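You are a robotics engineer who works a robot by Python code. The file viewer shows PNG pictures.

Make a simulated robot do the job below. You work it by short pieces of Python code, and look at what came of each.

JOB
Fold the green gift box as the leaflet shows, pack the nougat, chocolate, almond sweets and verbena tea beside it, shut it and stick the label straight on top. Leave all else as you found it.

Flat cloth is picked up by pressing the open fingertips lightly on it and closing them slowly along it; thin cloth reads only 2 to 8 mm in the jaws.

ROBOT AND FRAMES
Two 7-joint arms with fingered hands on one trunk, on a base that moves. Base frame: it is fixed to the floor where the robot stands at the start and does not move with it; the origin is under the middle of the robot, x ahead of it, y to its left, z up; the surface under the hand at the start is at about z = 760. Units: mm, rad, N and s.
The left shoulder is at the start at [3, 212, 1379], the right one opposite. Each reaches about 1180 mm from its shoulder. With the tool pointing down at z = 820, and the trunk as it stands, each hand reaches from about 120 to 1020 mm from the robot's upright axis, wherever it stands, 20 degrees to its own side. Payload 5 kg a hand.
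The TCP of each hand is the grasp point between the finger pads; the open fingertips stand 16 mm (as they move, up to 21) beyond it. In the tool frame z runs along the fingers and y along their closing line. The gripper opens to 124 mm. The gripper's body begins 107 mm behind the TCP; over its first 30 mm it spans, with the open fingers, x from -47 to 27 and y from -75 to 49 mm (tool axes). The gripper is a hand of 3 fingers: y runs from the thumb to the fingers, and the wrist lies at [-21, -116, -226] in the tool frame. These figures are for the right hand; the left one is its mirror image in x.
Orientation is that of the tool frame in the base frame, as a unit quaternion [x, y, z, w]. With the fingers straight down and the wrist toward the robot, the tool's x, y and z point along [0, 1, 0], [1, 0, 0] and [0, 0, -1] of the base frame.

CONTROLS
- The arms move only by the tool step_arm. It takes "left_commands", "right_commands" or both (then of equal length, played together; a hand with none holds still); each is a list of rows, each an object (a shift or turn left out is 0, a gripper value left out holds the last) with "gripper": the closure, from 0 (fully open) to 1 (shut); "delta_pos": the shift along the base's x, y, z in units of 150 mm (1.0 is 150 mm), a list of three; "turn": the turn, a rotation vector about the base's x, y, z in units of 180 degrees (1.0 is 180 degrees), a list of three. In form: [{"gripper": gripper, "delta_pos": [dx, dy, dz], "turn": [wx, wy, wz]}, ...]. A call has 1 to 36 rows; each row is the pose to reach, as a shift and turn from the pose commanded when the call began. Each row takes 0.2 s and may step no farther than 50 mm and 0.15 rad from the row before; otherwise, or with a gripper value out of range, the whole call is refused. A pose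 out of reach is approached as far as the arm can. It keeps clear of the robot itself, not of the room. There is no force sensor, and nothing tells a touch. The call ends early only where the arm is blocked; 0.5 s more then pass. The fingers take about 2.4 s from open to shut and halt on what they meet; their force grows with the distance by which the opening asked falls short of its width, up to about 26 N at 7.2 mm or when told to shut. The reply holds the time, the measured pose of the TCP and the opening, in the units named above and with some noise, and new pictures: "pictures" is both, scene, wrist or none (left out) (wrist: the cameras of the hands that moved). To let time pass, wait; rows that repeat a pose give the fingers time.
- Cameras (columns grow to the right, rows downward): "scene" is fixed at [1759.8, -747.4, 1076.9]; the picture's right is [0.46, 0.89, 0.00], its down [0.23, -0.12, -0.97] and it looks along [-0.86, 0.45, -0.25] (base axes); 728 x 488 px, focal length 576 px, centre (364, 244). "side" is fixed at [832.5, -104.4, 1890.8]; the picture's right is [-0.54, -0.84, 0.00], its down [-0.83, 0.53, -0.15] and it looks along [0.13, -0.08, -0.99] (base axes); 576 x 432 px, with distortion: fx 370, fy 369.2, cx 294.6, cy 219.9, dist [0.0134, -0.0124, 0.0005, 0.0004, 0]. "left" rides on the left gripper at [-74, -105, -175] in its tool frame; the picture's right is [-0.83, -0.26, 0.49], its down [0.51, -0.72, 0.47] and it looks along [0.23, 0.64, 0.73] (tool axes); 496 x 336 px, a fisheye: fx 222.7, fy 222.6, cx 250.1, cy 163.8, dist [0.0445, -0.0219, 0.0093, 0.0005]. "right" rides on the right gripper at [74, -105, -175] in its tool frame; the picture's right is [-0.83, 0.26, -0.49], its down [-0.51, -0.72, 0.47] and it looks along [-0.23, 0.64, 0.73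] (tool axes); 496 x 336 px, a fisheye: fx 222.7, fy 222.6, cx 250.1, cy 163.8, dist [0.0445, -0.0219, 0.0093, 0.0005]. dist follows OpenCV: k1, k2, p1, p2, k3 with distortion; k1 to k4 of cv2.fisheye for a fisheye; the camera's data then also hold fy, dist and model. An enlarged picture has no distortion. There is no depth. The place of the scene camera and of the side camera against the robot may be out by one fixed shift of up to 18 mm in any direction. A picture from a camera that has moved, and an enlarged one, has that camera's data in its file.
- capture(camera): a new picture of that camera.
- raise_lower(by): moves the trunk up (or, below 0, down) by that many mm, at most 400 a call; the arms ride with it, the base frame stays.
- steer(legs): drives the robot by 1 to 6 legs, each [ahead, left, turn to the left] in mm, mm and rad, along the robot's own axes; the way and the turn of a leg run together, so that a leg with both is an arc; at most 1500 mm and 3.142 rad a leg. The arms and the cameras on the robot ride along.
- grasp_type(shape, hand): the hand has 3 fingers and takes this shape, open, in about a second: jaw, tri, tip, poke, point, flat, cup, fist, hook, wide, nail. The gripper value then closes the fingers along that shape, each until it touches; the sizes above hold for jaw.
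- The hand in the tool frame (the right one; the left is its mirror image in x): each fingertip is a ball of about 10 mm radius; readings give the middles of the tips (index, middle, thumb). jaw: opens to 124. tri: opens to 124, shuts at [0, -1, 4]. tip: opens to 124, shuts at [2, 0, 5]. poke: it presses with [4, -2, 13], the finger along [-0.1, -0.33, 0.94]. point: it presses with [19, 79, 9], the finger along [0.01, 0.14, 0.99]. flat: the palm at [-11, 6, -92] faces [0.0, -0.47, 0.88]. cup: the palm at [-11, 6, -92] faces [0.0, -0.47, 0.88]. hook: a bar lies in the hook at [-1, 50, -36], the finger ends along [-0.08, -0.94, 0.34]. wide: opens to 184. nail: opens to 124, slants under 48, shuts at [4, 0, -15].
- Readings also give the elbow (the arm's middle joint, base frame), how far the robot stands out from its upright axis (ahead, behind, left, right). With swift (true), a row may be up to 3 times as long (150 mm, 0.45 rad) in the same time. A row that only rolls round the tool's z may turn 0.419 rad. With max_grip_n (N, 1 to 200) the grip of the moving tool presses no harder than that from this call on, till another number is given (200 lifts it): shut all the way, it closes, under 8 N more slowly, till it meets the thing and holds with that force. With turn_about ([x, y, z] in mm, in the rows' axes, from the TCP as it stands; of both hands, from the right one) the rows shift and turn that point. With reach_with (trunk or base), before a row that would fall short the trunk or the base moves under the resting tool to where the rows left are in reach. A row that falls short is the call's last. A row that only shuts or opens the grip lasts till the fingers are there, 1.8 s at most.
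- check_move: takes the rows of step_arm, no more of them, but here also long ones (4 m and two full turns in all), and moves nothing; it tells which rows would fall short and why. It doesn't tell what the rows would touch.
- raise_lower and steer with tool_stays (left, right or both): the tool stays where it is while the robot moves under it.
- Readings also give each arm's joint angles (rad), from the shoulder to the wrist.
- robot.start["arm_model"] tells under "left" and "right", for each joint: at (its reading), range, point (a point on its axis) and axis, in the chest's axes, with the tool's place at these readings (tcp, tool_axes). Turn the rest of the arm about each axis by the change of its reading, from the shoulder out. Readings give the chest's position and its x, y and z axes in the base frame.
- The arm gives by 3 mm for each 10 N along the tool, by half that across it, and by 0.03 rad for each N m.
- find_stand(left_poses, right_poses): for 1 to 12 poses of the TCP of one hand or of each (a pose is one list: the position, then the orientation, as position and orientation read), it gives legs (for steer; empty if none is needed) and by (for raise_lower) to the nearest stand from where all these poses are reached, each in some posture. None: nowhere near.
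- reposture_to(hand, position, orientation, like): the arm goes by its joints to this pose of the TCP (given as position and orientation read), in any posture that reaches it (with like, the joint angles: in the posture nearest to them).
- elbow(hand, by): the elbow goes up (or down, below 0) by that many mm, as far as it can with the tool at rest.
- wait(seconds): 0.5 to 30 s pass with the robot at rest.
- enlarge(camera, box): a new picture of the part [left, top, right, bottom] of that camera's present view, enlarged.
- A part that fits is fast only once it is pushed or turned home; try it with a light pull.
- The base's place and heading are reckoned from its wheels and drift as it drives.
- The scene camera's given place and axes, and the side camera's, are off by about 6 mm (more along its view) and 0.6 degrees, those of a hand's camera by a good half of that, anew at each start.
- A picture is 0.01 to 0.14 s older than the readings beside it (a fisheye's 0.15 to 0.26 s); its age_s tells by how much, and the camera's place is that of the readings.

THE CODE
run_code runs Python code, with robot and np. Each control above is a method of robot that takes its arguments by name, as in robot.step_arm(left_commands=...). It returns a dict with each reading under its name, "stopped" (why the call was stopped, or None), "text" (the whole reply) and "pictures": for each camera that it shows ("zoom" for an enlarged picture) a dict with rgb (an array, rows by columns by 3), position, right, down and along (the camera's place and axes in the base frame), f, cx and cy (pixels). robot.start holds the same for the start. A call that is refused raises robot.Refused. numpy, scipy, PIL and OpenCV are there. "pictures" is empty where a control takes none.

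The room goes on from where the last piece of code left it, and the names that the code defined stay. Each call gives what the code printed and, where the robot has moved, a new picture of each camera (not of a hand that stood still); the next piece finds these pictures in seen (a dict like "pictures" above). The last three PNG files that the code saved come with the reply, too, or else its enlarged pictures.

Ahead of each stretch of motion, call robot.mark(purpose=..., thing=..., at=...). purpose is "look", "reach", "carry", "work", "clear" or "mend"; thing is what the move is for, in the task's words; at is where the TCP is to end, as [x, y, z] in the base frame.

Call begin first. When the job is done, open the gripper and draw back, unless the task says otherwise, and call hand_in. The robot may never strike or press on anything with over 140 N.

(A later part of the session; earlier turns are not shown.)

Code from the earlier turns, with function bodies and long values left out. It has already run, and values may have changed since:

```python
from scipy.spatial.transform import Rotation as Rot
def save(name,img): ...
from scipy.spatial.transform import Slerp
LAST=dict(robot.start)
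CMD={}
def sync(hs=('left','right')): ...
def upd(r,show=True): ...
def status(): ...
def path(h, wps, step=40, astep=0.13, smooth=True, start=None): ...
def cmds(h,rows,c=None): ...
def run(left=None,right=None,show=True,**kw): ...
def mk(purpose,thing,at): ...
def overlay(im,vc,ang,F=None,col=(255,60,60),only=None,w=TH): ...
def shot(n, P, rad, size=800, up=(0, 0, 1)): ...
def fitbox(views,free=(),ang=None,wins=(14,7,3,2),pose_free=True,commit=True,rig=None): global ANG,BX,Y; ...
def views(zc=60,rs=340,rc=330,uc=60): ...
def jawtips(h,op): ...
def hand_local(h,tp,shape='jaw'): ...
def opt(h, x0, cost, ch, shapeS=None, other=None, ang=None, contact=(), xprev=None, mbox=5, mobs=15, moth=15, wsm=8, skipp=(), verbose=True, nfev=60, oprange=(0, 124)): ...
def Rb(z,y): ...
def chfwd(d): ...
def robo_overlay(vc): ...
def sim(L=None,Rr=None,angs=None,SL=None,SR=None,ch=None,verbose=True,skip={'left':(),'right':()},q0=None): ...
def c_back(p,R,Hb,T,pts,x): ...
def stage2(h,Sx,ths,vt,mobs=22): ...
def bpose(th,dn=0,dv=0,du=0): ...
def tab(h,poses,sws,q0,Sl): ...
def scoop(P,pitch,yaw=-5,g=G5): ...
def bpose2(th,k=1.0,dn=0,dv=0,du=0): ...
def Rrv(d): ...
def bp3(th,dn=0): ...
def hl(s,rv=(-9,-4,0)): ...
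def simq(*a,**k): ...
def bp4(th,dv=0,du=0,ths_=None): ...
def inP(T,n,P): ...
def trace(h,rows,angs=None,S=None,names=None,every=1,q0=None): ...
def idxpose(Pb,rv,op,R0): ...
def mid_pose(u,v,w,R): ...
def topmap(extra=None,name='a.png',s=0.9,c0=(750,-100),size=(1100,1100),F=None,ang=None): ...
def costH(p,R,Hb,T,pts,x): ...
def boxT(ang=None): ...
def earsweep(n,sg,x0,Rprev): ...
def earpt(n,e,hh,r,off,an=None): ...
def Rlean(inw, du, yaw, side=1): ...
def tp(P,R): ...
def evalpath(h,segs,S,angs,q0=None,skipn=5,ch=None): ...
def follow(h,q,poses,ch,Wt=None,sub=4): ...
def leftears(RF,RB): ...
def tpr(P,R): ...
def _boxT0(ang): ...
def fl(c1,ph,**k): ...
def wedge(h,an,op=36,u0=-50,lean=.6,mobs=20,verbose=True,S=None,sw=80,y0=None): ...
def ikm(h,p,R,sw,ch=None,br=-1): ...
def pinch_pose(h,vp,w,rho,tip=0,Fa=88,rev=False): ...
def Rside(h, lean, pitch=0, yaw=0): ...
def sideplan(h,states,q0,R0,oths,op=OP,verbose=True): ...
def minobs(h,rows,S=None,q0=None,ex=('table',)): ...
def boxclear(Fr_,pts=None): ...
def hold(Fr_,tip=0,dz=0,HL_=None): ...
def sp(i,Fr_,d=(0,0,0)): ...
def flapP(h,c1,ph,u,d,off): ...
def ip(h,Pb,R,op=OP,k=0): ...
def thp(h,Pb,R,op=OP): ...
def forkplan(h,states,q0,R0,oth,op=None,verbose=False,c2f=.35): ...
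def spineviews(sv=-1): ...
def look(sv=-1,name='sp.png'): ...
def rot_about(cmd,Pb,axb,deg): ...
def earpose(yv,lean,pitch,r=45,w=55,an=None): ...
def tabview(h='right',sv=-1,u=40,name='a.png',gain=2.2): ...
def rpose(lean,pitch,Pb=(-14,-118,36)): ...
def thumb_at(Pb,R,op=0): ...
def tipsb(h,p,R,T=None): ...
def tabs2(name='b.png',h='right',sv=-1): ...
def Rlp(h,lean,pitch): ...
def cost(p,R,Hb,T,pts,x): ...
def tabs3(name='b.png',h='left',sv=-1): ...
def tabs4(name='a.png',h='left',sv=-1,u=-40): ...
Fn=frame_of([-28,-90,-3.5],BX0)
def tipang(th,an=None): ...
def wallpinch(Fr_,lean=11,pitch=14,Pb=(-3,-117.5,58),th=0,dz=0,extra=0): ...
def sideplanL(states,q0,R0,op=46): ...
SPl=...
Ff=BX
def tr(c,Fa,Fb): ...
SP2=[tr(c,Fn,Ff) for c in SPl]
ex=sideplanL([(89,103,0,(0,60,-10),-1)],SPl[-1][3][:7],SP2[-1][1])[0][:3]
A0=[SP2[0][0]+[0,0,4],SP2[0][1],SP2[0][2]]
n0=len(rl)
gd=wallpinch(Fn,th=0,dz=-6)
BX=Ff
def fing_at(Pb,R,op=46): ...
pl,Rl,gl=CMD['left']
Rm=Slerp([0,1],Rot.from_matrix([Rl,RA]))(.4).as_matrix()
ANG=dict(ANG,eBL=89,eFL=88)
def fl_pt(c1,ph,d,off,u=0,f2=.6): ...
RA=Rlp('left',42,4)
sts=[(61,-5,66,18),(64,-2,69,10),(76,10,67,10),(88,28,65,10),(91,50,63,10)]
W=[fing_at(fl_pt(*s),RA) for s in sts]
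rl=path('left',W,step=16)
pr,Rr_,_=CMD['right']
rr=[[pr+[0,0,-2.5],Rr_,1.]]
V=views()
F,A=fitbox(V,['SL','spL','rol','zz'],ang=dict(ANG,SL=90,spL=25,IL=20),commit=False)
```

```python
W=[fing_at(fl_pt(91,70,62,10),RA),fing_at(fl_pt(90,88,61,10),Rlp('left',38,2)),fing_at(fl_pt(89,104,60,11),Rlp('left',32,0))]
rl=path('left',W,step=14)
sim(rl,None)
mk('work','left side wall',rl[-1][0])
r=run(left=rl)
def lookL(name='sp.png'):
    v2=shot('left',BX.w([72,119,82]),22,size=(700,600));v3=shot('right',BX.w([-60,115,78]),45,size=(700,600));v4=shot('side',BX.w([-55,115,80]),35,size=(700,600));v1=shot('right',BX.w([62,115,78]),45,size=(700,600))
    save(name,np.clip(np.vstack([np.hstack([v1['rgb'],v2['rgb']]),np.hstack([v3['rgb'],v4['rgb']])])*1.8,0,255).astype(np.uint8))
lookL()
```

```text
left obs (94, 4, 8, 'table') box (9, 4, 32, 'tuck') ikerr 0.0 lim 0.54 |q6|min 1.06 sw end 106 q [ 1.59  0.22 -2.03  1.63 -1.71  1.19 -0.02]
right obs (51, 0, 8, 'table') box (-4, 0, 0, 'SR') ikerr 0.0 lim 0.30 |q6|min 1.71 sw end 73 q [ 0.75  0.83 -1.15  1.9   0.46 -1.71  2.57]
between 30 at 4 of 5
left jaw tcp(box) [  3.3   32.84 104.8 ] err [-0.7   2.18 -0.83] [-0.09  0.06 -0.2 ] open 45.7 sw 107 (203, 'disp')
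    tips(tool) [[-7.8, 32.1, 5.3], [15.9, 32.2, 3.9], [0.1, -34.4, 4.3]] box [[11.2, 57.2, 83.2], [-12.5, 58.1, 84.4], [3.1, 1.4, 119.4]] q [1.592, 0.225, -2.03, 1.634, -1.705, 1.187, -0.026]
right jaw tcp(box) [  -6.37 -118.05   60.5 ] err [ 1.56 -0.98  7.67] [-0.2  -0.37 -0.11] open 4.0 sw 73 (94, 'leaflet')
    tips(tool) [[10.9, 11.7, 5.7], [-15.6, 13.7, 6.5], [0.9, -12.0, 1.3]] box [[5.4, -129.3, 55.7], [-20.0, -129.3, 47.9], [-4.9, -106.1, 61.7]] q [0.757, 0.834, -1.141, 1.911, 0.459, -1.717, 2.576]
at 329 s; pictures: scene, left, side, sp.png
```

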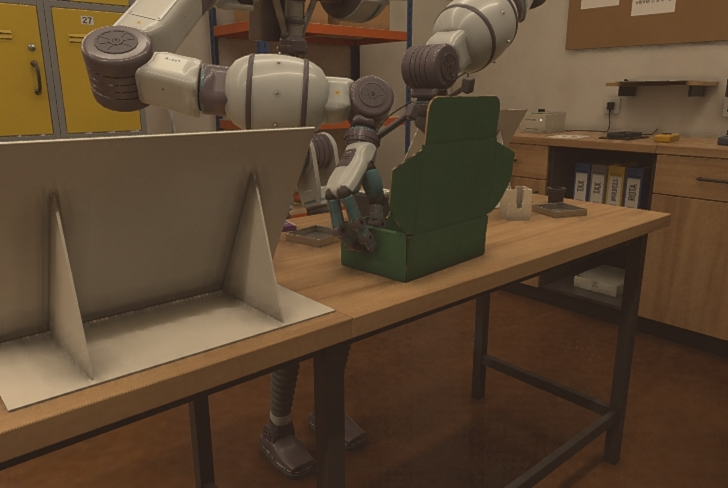

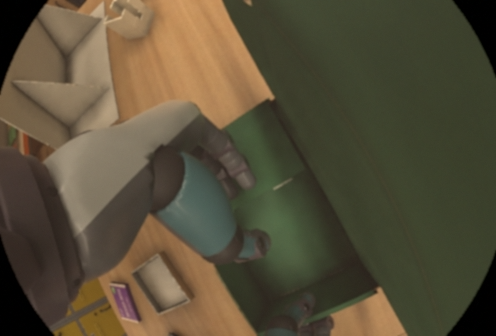

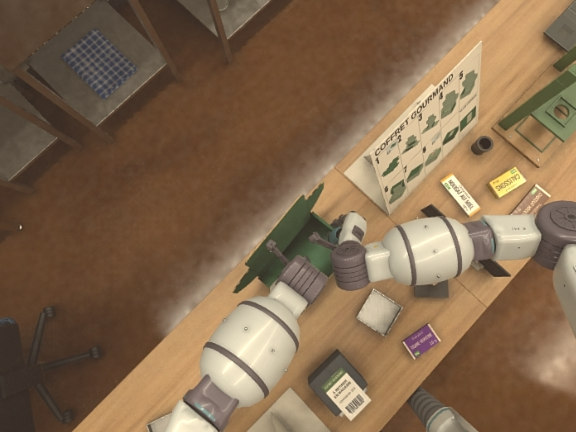

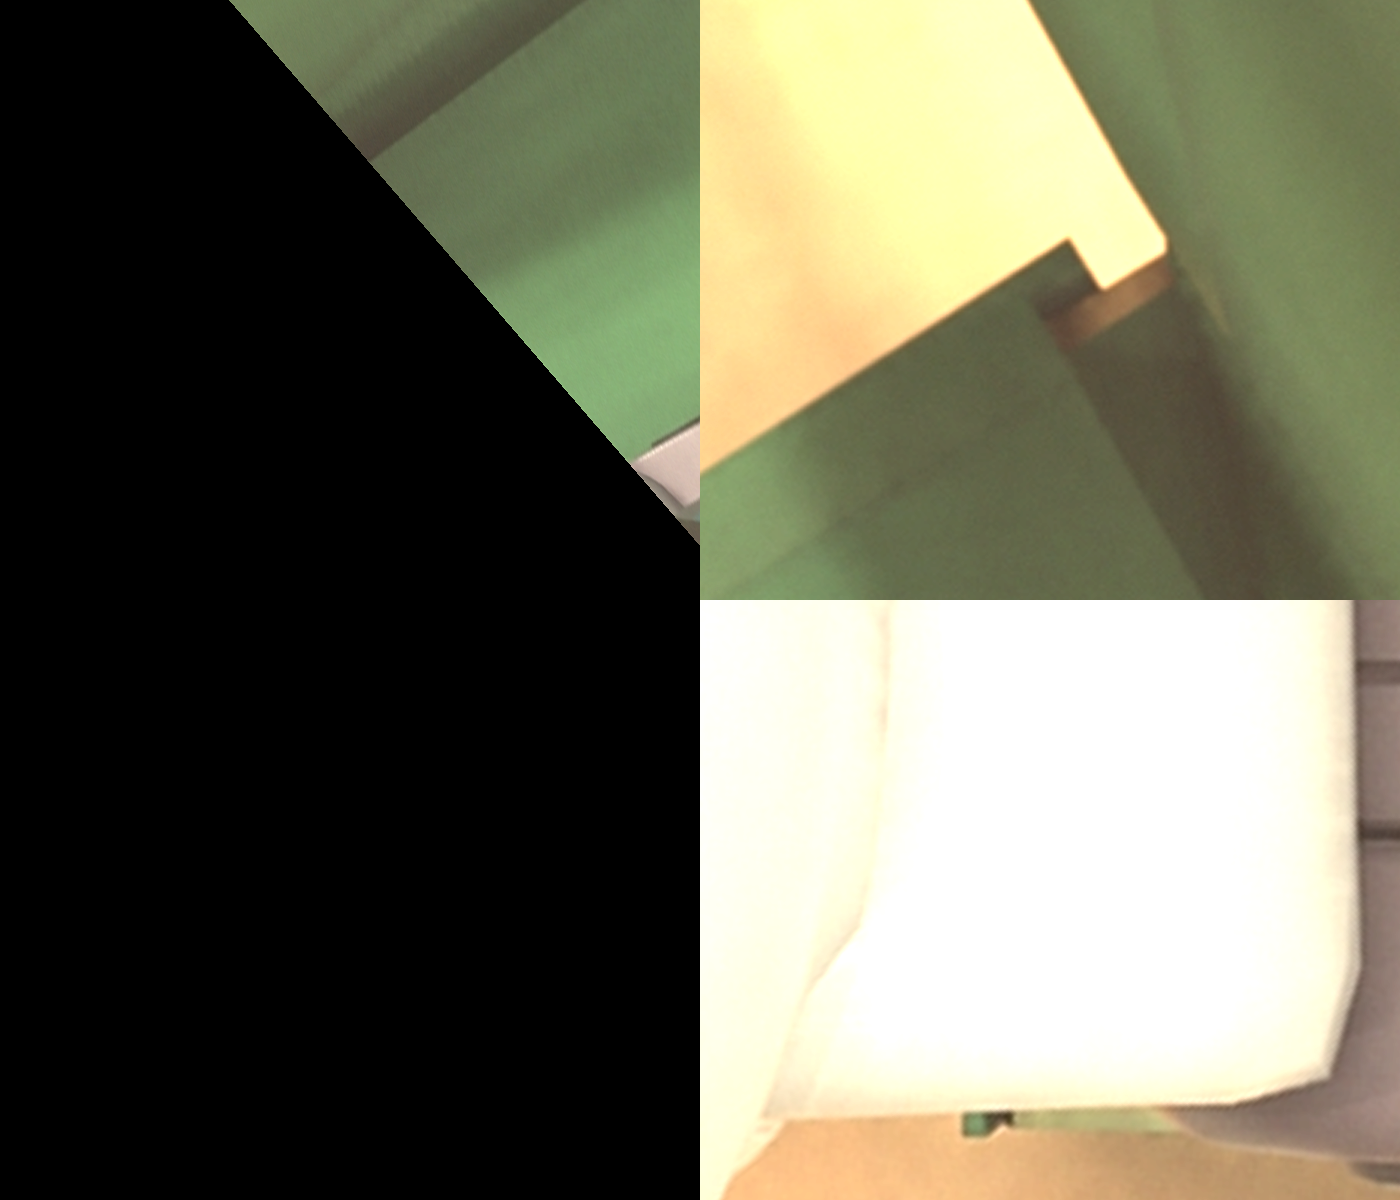

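```python
def thumbL(Pb,R,op=46): return [BX.w(Pb)-R@jawtips('left',op)[2],R,1-op/124]
R30=Rlp('left',30,3)
W=[fing_at(fl_pt(88,84,61,13,f2=.8),Rlp('left',32,1)),fing_at(fl_pt(78,68,60,15,f2=.8),R30),fing_at(fl_pt(63,58,48,24,f2=.8),R30),thumbL(fl_pt(63,58,90,24,f2=.8),Rlp('left',26,5))]
print([BX.b(w[0]).round() for w in W])
rl=path('left',W,step=24)
sim(rl,None,angs=dict(ANG,SL=63,spL=46,IL=12))
mk('reach','left side wall',rl[-1][0])
r=run(left=rl)
V=views()
F,A=fitbox(V,['SL','spL','IL'],ang=dict(ANG,SL=63,spL=50,IL=12))
save('a.png',overlay(V[0]['rgb'].copy(),V[0],A,F));save('b.png',overlay(V[1]['rgb'].copy(),V[1],A,F))
vl=shot('left',BX.w([20,140,90]),110,size=(900,800));save('c.png',overlay(np.clip(vl['rgb']*1.5,0,255).astype(np.uint8),vl,A,F))
```

```text
[array([  4.,  35., 129.]), array([  3.,  67., 153.]), array([  3., 127., 155.]), array([  1., 162., 158.])]
left obs (116, 0, 8, 'table') box (-10, 0, 13, 'IL') ikerr 0.0 lim 0.46 |q6|min 1.20 sw end 112 q [ 1.73  0.43 -2.11  1.9  -1.8   1.26  0.06]
right obs (50, 0, 8, 'table') box (-4, 0, 0, 'SR') ikerr 0.0 lim 0.30 |q6|min 1.71 sw end 73 q [ 0.75  0.83 -1.15  1.9   0.46 -1.71  2.57]
between 38 at 0 of 7
left jaw tcp(box) [  2.78 163.32 156.5 ] err [ 1.64  0.96 -1.61] [ 0.08 -0.26 -0.13] open 45.8 sw 112 (201, 'lstand')
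    tips(tool) [[-7.8, 32.1, 5.3], [15.3, 32.6, 5.6], [0.1, -34.4, 4.3]] box [[12.5, 189.9, 138.6], [-10.4, 190.2, 135.8], [1.5, 130.5, 167.6]] q [1.737, 0.429, -2.114, 1.902, -1.806, 1.262, 0.056]
right jaw tcp(box) [  -6.34 -118.27   60.4 ] err [ 1.59 -1.2   7.57] [-0.2  -0.37 -0.11] open 3.8 sw 73 (93, 'leaflet')
    tips(tool) [[10.9, 11.7, 5.7], [-15.6, 13.7, 6.5], [0.9, -12.0, 1.3]] box [[5.4, -129.6, 55.6], [-20.0, -129.6, 47.8], [-4.9, -106.3, 61.6]] q [0.757, 0.834, -1.141, 1.911, 0.459, -1.717, 2.576]
fit [-0.21 -0.59  0.03] {'SL': 67.9, 'spL': 48.7, 'IL': 6.8} med res 0.53 {'F': 13, 'B': 3, 'lid': 4, 'tuck': 50, 'dL': 35, 'SL': 7, 'spL': 5, 'IL': 9, 'dR': 42, 'SR': 12, 'spR': 9, 'eFR': 3}
at 331 s; pictures: scene, left, side, a.png, b.png, c.png
```

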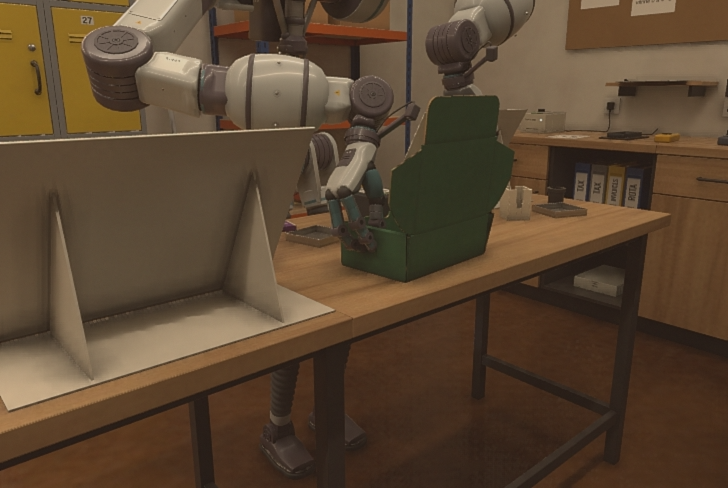

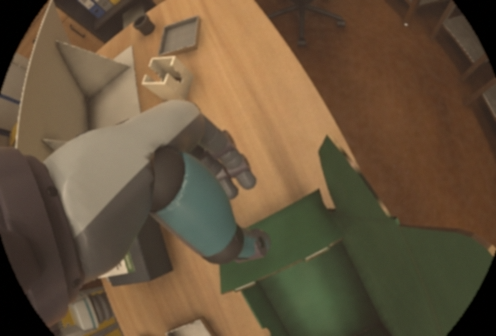

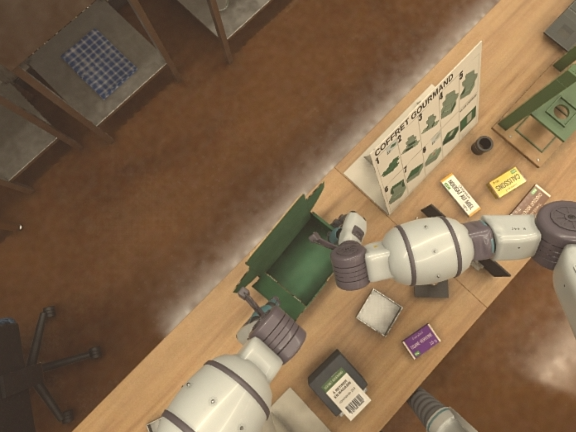

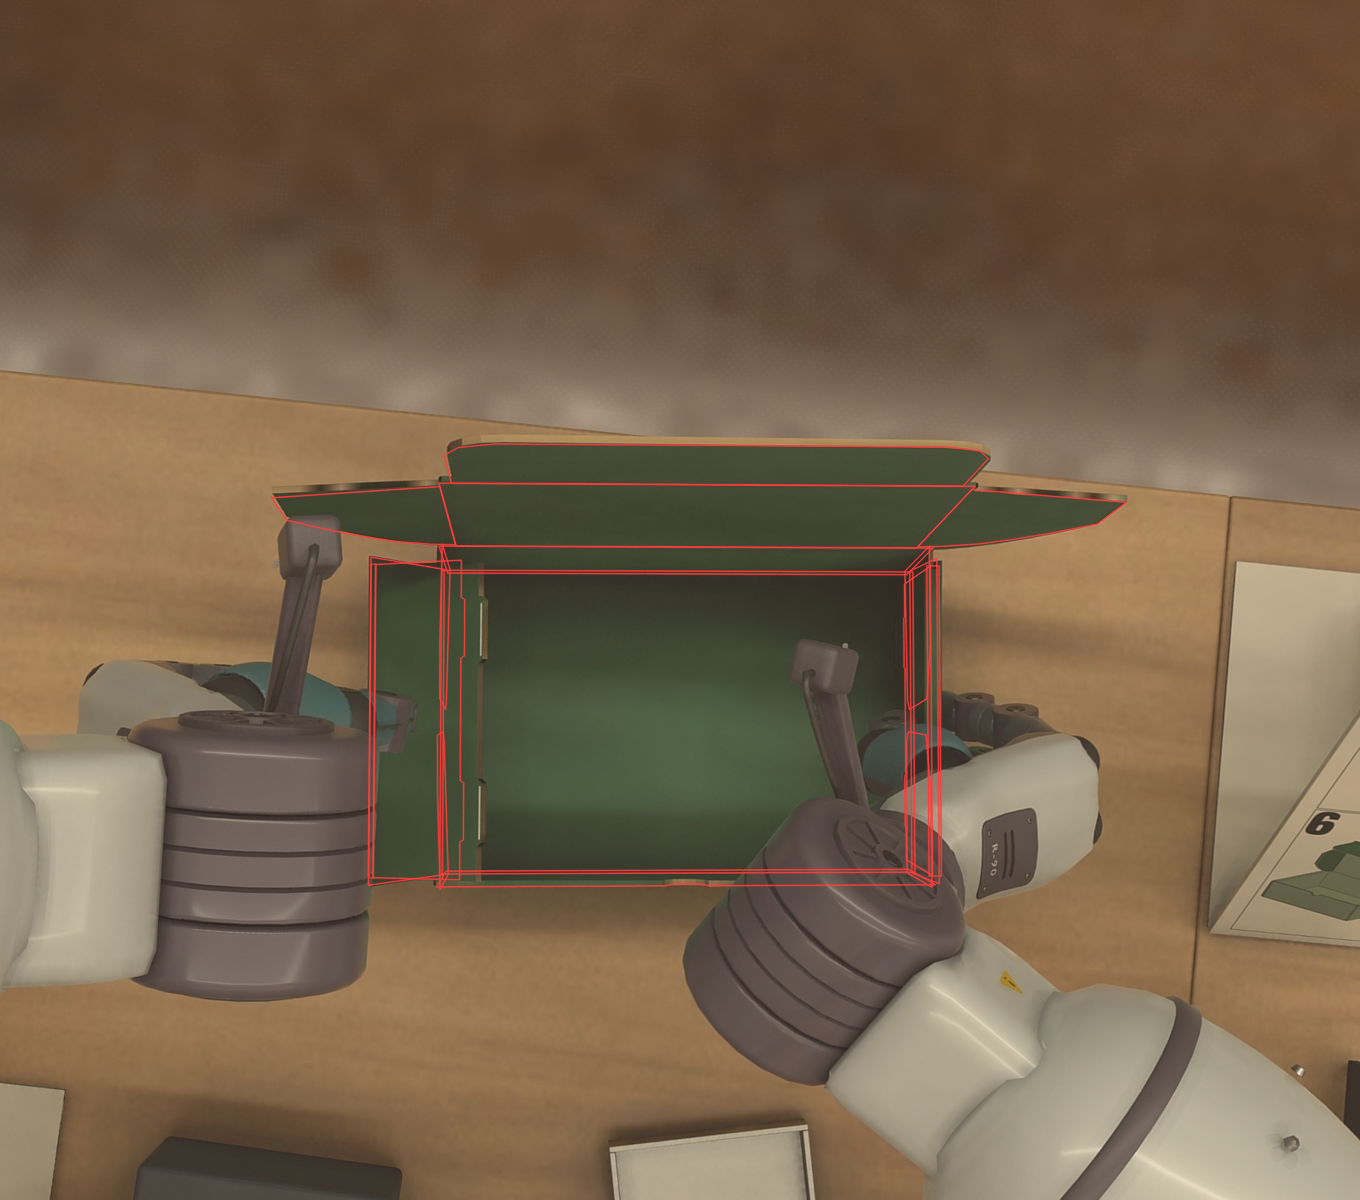

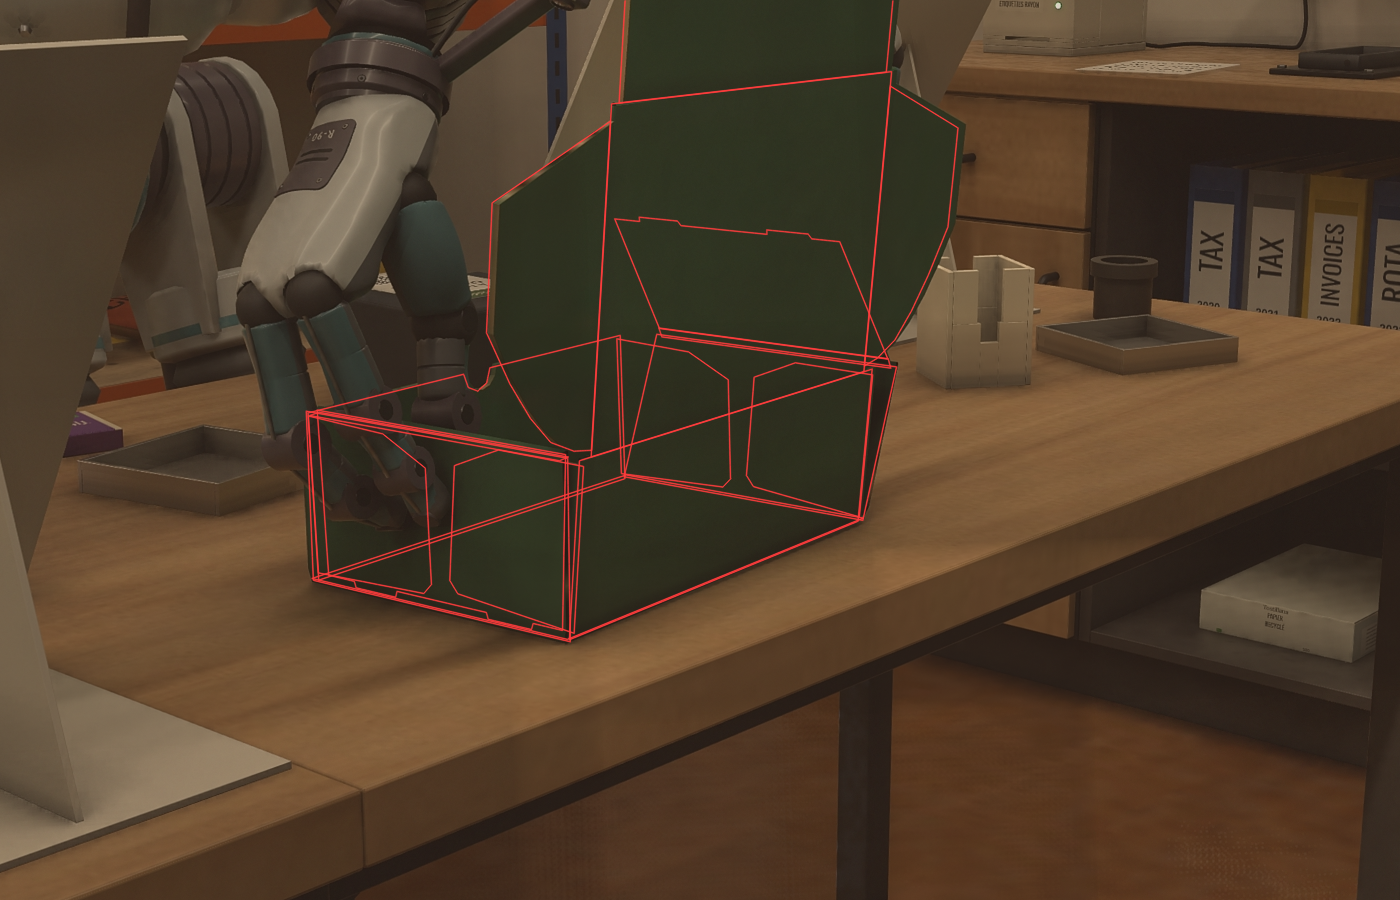

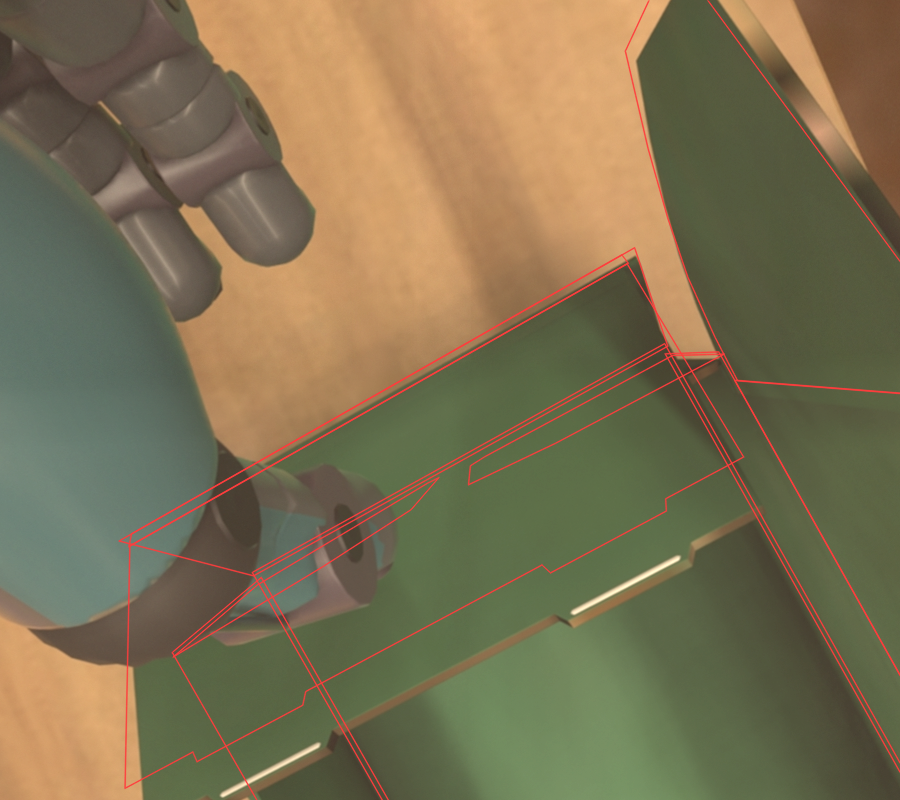

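```python
ANG=dict(ANG,SL=68,spL=52,IL=12)
def fl_pt2(c1,c2,c3,d,off,u=0):
    T=boxT(dict(ANG,SL=c1,spL=c2,IL=c3))['IL'];return T[0]@np.array([u,208.5+d,-off])+T[1]
sts=[((68,52,12,54,13),24),((76,60,18,50,10),22),((84,76,22,47,10),19),((88,88,32,45,10),17),((89,90,45,46,10),15)]
W=[thumbL(fl_pt2(*s),Rlp('left',l,5),44) for s,l in sts]
for w,(s,l) in zip(W,sts):
    tb=tipsb('left',w[0],w[1],jawtips('left',44));o=inP(boxT(dict(ANG,SL=s[0])),'SL',np.c_[tb,np.ones(3)*10]);print(s,tb[2].round(),tb[0].round(),'gap',(-o[:2,2]-10).round(),'h',(o[:2,1]-121).round())
rl=path('left',W,step=12)
sim(rl,None,angs=dict(ANG,SL=89,spL=90,IL=45))
mk('work','left side wall',rl[-1][0])
r=run(left=rl)
V=views()
F,A=fitbox(V,['SL','rol','zz'],ang=dict(ANG,SL=88,spL=88,IL=45),commit=False)
vl=shot('left',BX.w([30,100,50]),85,size=(900,800));v2=shot('side',BX.w([10,100,60]),100,size=(900,800))
save('c.png',np.clip(np.hstack([vl['rgb']*1.8,v2['rgb']*1.8]),0,255).astype(np.uint8))
```

```text
(68, 52, 12, 54, 13) [  0. 123. 132.] [ 11. 180. 106.] gap [5. 6.] h [119. 116.]
(76, 60, 18, 50, 10) [  0.  96. 117.] [ 10. 155.  92.] gap [-1.  0.] h [97. 94.]
(84, 76, 22, 47, 10) [ 0. 77. 94.] [ 10. 136.  73.] gap [-4. -3.] h [73. 70.]
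(88, 88, 32, 45, 10) [-0. 73. 72.] [ 10. 133.  53.] gap [-1. -1.] h [52. 49.]
(89, 90, 45, 46, 10) [ 0. 75. 59.] [ 10. 136.  42.] gap [3. 4.] h [41. 38.]
left obs (49, 10, 8, 'table') box (-1, 10, 16, 'IL') ikerr 0.0 lim 0.40 |q6|min 1.26 sw end 113 q [ 1.59  0.16 -2.17  1.61 -1.79  1.36  0.09]
right obs (50, 0, 8, 'table') box (-5, 0, 0, 'SR') ikerr 0.0 lim 0.30 |q6|min 1.71 sw end 73 q [ 0.75  0.83 -1.14  1.9   0.46 -1.71  2.57]
between -2 at 10 of 11
left jaw tcp(box) [  4.12 108.22  53.  ] err [ 3.63  1.08 -0.79] [-0.2  -0.04 -0.07] open 44.5 sw 108 (172, 'lstand')
    tips(tool) [[-7.3, 30.9, 5.3], [15.1, 32.1, 4.9], [0.6, -34.3, 4.6]] box [[12.6, 136.6, 40.5], [-9.7, 137.9, 38.5], [3.1, 73.9, 57.5]] q [1.527, 0.195, -2.089, 1.607, -1.848, 1.421, 0.068]
right jaw tcp(box) [  -6.16 -117.26   60.4 ] err [ 1.63 -0.79  7.57] [-0.2  -0.37 -0.11] open 3.7 sw 73 (94, 'leaflet')
    tips(tool) [[10.9, 11.7, 5.7], [-15.6, 13.7, 6.5], [0.9, -12.0, 1.3]] box [[5.6, -128.6, 55.6], [-19.8, -128.5, 47.8], [-4.7, -105.3, 61.6]] q [0.757, 0.834, -1.143, 1.909, 0.459, -1.717, 2.576]
fit [-0.73  1.14  0.04] {'SL': 89.2, 'rol': -0.1, 'zz': -0.2} med res 0.64 {'B': 3, 'lid': 5, 'tuck': 50, 'dL': 39, 'SL': 3, 'spL': 3, 'dR': 42, 'SR': 12, 'spR': 9, 'F': 1, 'eFR': 3}
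at 334 s; pictures: scene, left, side, c.png
```

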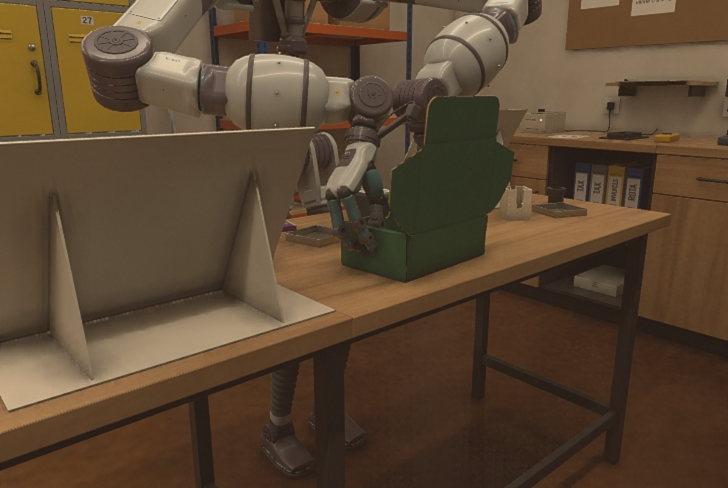

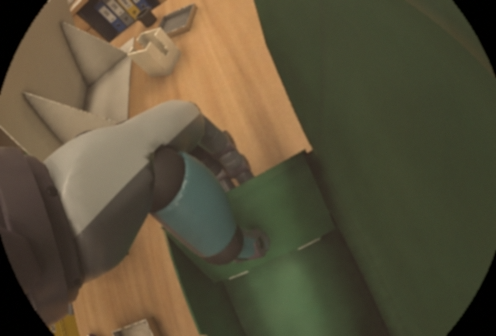

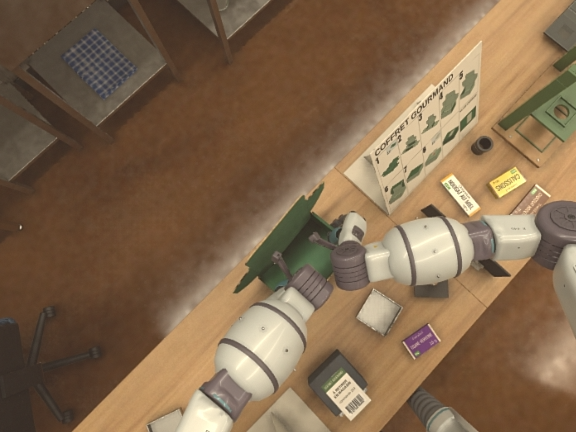

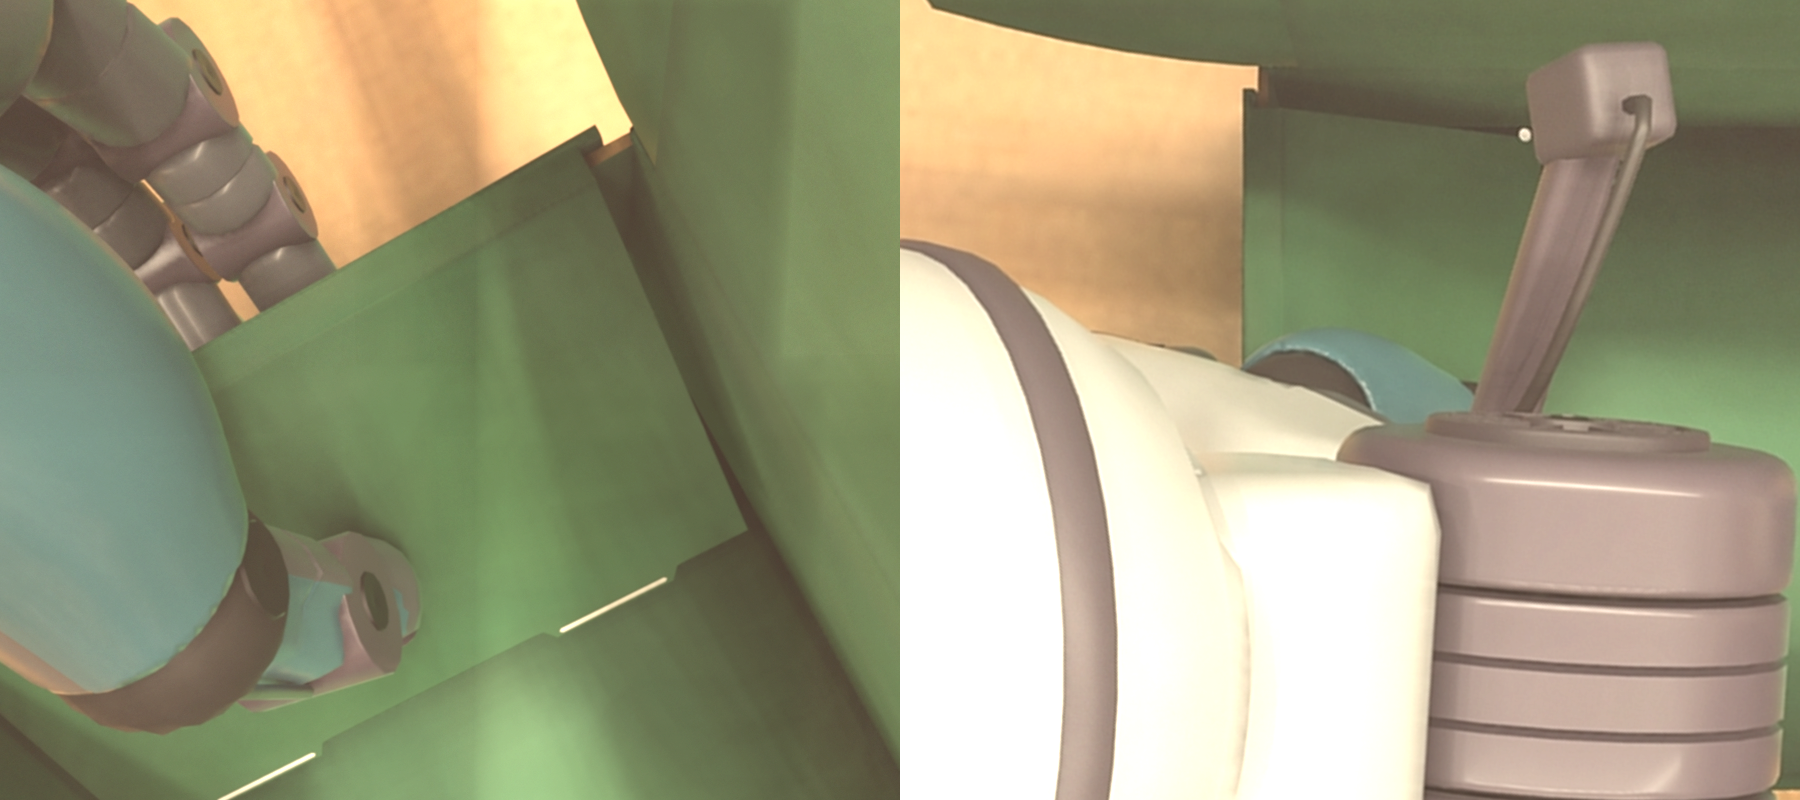

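```python
import inspect
print(ANG)
status()
```

```text
{'F': np.float64(88.25339236206727), 'lid': 0, 'eFR': 90, 'eFL': 88, 'B': np.float64(85.13662134976198), 'pit': 0, 'zz': 0, 'rol': 0, 'SR': 90, 'SL': 68, 'dR': 0, 'eBR': 90, 'dL': 0, 'eBL': 89, 'spR': 86, 'IR': 94, 'spL': 52, 'IL': 12}
left jaw tcp(box) [  4.12 108.22  53.  ] err [ 3.63  1.08 -0.79] [-0.2  -0.04 -0.07] open 44.5 sw 108 (172, 'lstand')
    tips(tool) [[-7.3, 30.9, 5.3], [15.1, 32.1, 4.9], [0.6, -34.3, 4.6]] box [[12.6, 136.6, 40.5], [-9.7, 137.9, 38.5], [3.1, 73.9, 57.5]] q [1.527, 0.195, -2.089, 1.607, -1.848, 1.421, 0.068]
right jaw tcp(box) [  -6.16 -117.26   60.4 ] err [ 1.63 -0.79  7.57] [-0.2  -0.37 -0.11] open 3.7 sw 73 (94, 'leaflet')
    tips(tool) [[10.9, 11.7, 5.7], [-15.6, 13.7, 6.5], [0.9, -12.0, 1.3]] box [[5.6, -128.6, 55.6], [-19.8, -128.5, 47.8], [-4.7, -105.3, 61.6]] q [0.757, 0.834, -1.143, 1.909, 0.459, -1.717, 2.576]
at 334 s; pictures: none, as the robot has not moved
```

```python
V=views()
save('a.png',V[0]['rgb']);save('b.png',np.clip(V[1]['rgb']*1.3,0,255).astype(np.uint8));lookL('c.png')
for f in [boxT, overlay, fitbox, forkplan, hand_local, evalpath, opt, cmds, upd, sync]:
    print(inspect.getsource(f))
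```

```text
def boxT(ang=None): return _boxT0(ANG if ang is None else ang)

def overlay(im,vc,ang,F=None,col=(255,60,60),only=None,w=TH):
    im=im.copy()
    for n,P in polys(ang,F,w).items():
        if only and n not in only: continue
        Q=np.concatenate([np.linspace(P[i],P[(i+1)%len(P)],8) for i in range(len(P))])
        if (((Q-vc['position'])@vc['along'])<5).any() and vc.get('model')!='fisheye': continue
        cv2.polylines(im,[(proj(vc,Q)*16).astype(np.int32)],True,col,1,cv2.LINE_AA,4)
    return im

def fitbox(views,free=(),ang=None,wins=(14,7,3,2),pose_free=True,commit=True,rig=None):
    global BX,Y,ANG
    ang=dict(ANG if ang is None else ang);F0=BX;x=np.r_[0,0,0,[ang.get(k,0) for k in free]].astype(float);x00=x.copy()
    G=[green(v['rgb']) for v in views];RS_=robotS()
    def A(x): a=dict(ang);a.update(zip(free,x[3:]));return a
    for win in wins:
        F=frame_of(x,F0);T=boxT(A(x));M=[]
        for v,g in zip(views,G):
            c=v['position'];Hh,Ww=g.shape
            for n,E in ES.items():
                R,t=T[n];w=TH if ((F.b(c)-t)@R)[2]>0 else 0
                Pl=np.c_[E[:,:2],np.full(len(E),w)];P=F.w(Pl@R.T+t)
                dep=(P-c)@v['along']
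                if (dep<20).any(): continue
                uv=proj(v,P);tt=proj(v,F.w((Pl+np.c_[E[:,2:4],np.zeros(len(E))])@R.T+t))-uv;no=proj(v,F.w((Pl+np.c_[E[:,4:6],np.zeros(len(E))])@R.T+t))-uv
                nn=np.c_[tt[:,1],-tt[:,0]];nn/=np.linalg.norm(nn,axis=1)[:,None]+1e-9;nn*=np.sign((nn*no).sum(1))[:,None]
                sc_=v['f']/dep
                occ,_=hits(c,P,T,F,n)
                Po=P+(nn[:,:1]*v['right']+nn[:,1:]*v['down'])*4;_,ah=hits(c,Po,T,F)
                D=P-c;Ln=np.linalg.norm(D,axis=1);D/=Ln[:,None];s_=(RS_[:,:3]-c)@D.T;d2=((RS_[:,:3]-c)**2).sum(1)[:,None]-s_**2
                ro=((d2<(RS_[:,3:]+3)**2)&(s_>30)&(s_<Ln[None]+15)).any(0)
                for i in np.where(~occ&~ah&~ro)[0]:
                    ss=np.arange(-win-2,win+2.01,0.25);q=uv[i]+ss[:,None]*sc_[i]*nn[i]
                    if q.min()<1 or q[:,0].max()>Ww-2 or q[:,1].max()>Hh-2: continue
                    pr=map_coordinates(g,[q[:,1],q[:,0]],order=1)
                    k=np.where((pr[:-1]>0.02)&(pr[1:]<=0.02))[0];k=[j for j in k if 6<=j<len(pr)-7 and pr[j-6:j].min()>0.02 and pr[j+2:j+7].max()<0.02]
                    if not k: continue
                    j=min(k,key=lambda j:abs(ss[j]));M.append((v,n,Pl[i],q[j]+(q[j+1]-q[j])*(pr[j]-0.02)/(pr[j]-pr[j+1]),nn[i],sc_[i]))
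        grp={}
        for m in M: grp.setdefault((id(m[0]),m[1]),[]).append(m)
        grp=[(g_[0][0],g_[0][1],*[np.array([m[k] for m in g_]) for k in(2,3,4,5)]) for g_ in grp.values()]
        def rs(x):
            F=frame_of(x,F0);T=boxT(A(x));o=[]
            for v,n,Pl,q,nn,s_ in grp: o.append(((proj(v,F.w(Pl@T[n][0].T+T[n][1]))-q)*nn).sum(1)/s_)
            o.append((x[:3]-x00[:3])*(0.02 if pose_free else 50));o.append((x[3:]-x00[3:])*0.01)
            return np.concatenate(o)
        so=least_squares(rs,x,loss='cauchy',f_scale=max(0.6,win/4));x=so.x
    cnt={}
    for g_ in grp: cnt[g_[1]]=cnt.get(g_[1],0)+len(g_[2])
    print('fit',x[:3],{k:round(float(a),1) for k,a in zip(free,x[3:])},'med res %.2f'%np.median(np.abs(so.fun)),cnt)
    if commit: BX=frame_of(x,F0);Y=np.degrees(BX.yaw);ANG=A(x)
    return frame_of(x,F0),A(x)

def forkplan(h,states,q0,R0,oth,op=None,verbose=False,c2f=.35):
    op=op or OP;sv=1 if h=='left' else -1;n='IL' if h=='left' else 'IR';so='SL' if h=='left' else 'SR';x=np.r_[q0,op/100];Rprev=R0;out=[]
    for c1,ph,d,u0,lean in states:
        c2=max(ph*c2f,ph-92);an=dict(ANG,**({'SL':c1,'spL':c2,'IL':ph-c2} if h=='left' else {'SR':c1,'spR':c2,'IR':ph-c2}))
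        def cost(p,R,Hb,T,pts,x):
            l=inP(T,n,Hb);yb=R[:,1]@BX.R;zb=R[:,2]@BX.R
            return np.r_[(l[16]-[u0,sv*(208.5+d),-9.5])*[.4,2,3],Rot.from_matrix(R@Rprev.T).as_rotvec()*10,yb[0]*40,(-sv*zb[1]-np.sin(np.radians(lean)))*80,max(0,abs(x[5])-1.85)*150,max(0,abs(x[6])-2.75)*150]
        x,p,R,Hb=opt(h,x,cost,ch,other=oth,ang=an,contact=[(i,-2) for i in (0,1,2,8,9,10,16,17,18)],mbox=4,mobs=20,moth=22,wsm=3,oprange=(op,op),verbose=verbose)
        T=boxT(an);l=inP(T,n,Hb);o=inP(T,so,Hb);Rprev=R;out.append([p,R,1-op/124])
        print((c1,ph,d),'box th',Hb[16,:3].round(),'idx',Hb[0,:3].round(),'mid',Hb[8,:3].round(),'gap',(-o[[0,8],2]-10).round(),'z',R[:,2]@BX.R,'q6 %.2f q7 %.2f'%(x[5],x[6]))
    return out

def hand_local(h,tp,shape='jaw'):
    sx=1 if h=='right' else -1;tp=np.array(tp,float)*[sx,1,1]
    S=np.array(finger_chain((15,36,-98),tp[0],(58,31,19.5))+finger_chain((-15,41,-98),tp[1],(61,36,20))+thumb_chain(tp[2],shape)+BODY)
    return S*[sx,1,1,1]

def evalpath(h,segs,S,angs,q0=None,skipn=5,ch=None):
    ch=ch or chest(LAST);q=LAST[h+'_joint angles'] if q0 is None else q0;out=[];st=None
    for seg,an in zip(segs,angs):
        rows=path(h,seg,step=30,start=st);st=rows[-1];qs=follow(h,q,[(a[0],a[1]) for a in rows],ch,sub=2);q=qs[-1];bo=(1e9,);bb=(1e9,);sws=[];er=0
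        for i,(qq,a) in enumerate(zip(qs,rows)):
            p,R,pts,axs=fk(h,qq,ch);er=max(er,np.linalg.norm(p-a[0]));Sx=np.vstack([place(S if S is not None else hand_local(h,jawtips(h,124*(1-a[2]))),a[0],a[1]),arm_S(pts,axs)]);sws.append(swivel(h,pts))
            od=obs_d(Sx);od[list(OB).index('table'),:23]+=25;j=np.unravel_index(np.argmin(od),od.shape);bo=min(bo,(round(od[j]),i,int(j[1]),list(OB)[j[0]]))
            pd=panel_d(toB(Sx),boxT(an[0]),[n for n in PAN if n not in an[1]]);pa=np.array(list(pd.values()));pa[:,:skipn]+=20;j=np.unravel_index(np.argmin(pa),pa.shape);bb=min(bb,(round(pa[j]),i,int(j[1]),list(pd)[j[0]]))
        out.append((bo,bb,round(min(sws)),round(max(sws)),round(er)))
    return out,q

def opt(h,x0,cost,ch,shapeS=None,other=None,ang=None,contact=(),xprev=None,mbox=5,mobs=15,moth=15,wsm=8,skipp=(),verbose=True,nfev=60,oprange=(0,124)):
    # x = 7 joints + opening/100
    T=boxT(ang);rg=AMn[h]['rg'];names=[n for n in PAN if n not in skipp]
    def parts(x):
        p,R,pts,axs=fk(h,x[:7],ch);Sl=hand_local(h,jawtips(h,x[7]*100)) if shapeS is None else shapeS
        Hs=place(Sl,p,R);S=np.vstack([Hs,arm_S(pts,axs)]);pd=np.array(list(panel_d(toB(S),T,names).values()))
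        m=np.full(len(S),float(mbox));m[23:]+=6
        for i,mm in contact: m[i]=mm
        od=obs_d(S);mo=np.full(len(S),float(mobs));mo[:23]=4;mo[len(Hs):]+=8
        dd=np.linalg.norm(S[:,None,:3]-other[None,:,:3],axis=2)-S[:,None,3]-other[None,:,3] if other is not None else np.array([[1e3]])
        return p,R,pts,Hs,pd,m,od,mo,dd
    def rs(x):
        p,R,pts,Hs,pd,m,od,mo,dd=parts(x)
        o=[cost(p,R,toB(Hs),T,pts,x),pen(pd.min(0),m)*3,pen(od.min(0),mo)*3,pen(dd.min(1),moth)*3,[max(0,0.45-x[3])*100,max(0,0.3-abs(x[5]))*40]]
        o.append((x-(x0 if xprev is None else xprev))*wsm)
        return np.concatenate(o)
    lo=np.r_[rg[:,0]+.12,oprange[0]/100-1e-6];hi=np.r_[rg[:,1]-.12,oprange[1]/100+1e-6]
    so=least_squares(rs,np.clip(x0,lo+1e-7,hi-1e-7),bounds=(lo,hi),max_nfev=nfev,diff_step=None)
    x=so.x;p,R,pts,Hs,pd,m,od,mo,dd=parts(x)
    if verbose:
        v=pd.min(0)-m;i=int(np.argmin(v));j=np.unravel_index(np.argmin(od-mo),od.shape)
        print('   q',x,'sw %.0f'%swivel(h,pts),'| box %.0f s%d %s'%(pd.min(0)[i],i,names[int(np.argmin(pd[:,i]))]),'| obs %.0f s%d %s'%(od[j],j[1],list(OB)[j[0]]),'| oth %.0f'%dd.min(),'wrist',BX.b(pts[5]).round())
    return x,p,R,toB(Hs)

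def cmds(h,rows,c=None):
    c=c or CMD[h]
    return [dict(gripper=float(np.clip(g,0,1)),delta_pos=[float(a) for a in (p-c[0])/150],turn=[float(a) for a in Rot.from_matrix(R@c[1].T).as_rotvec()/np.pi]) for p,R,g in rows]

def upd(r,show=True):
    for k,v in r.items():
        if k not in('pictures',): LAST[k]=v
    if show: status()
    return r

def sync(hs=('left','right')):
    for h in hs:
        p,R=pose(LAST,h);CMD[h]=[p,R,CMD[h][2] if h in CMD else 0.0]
at 334 s; pictures: a.png, b.png, c.png
```

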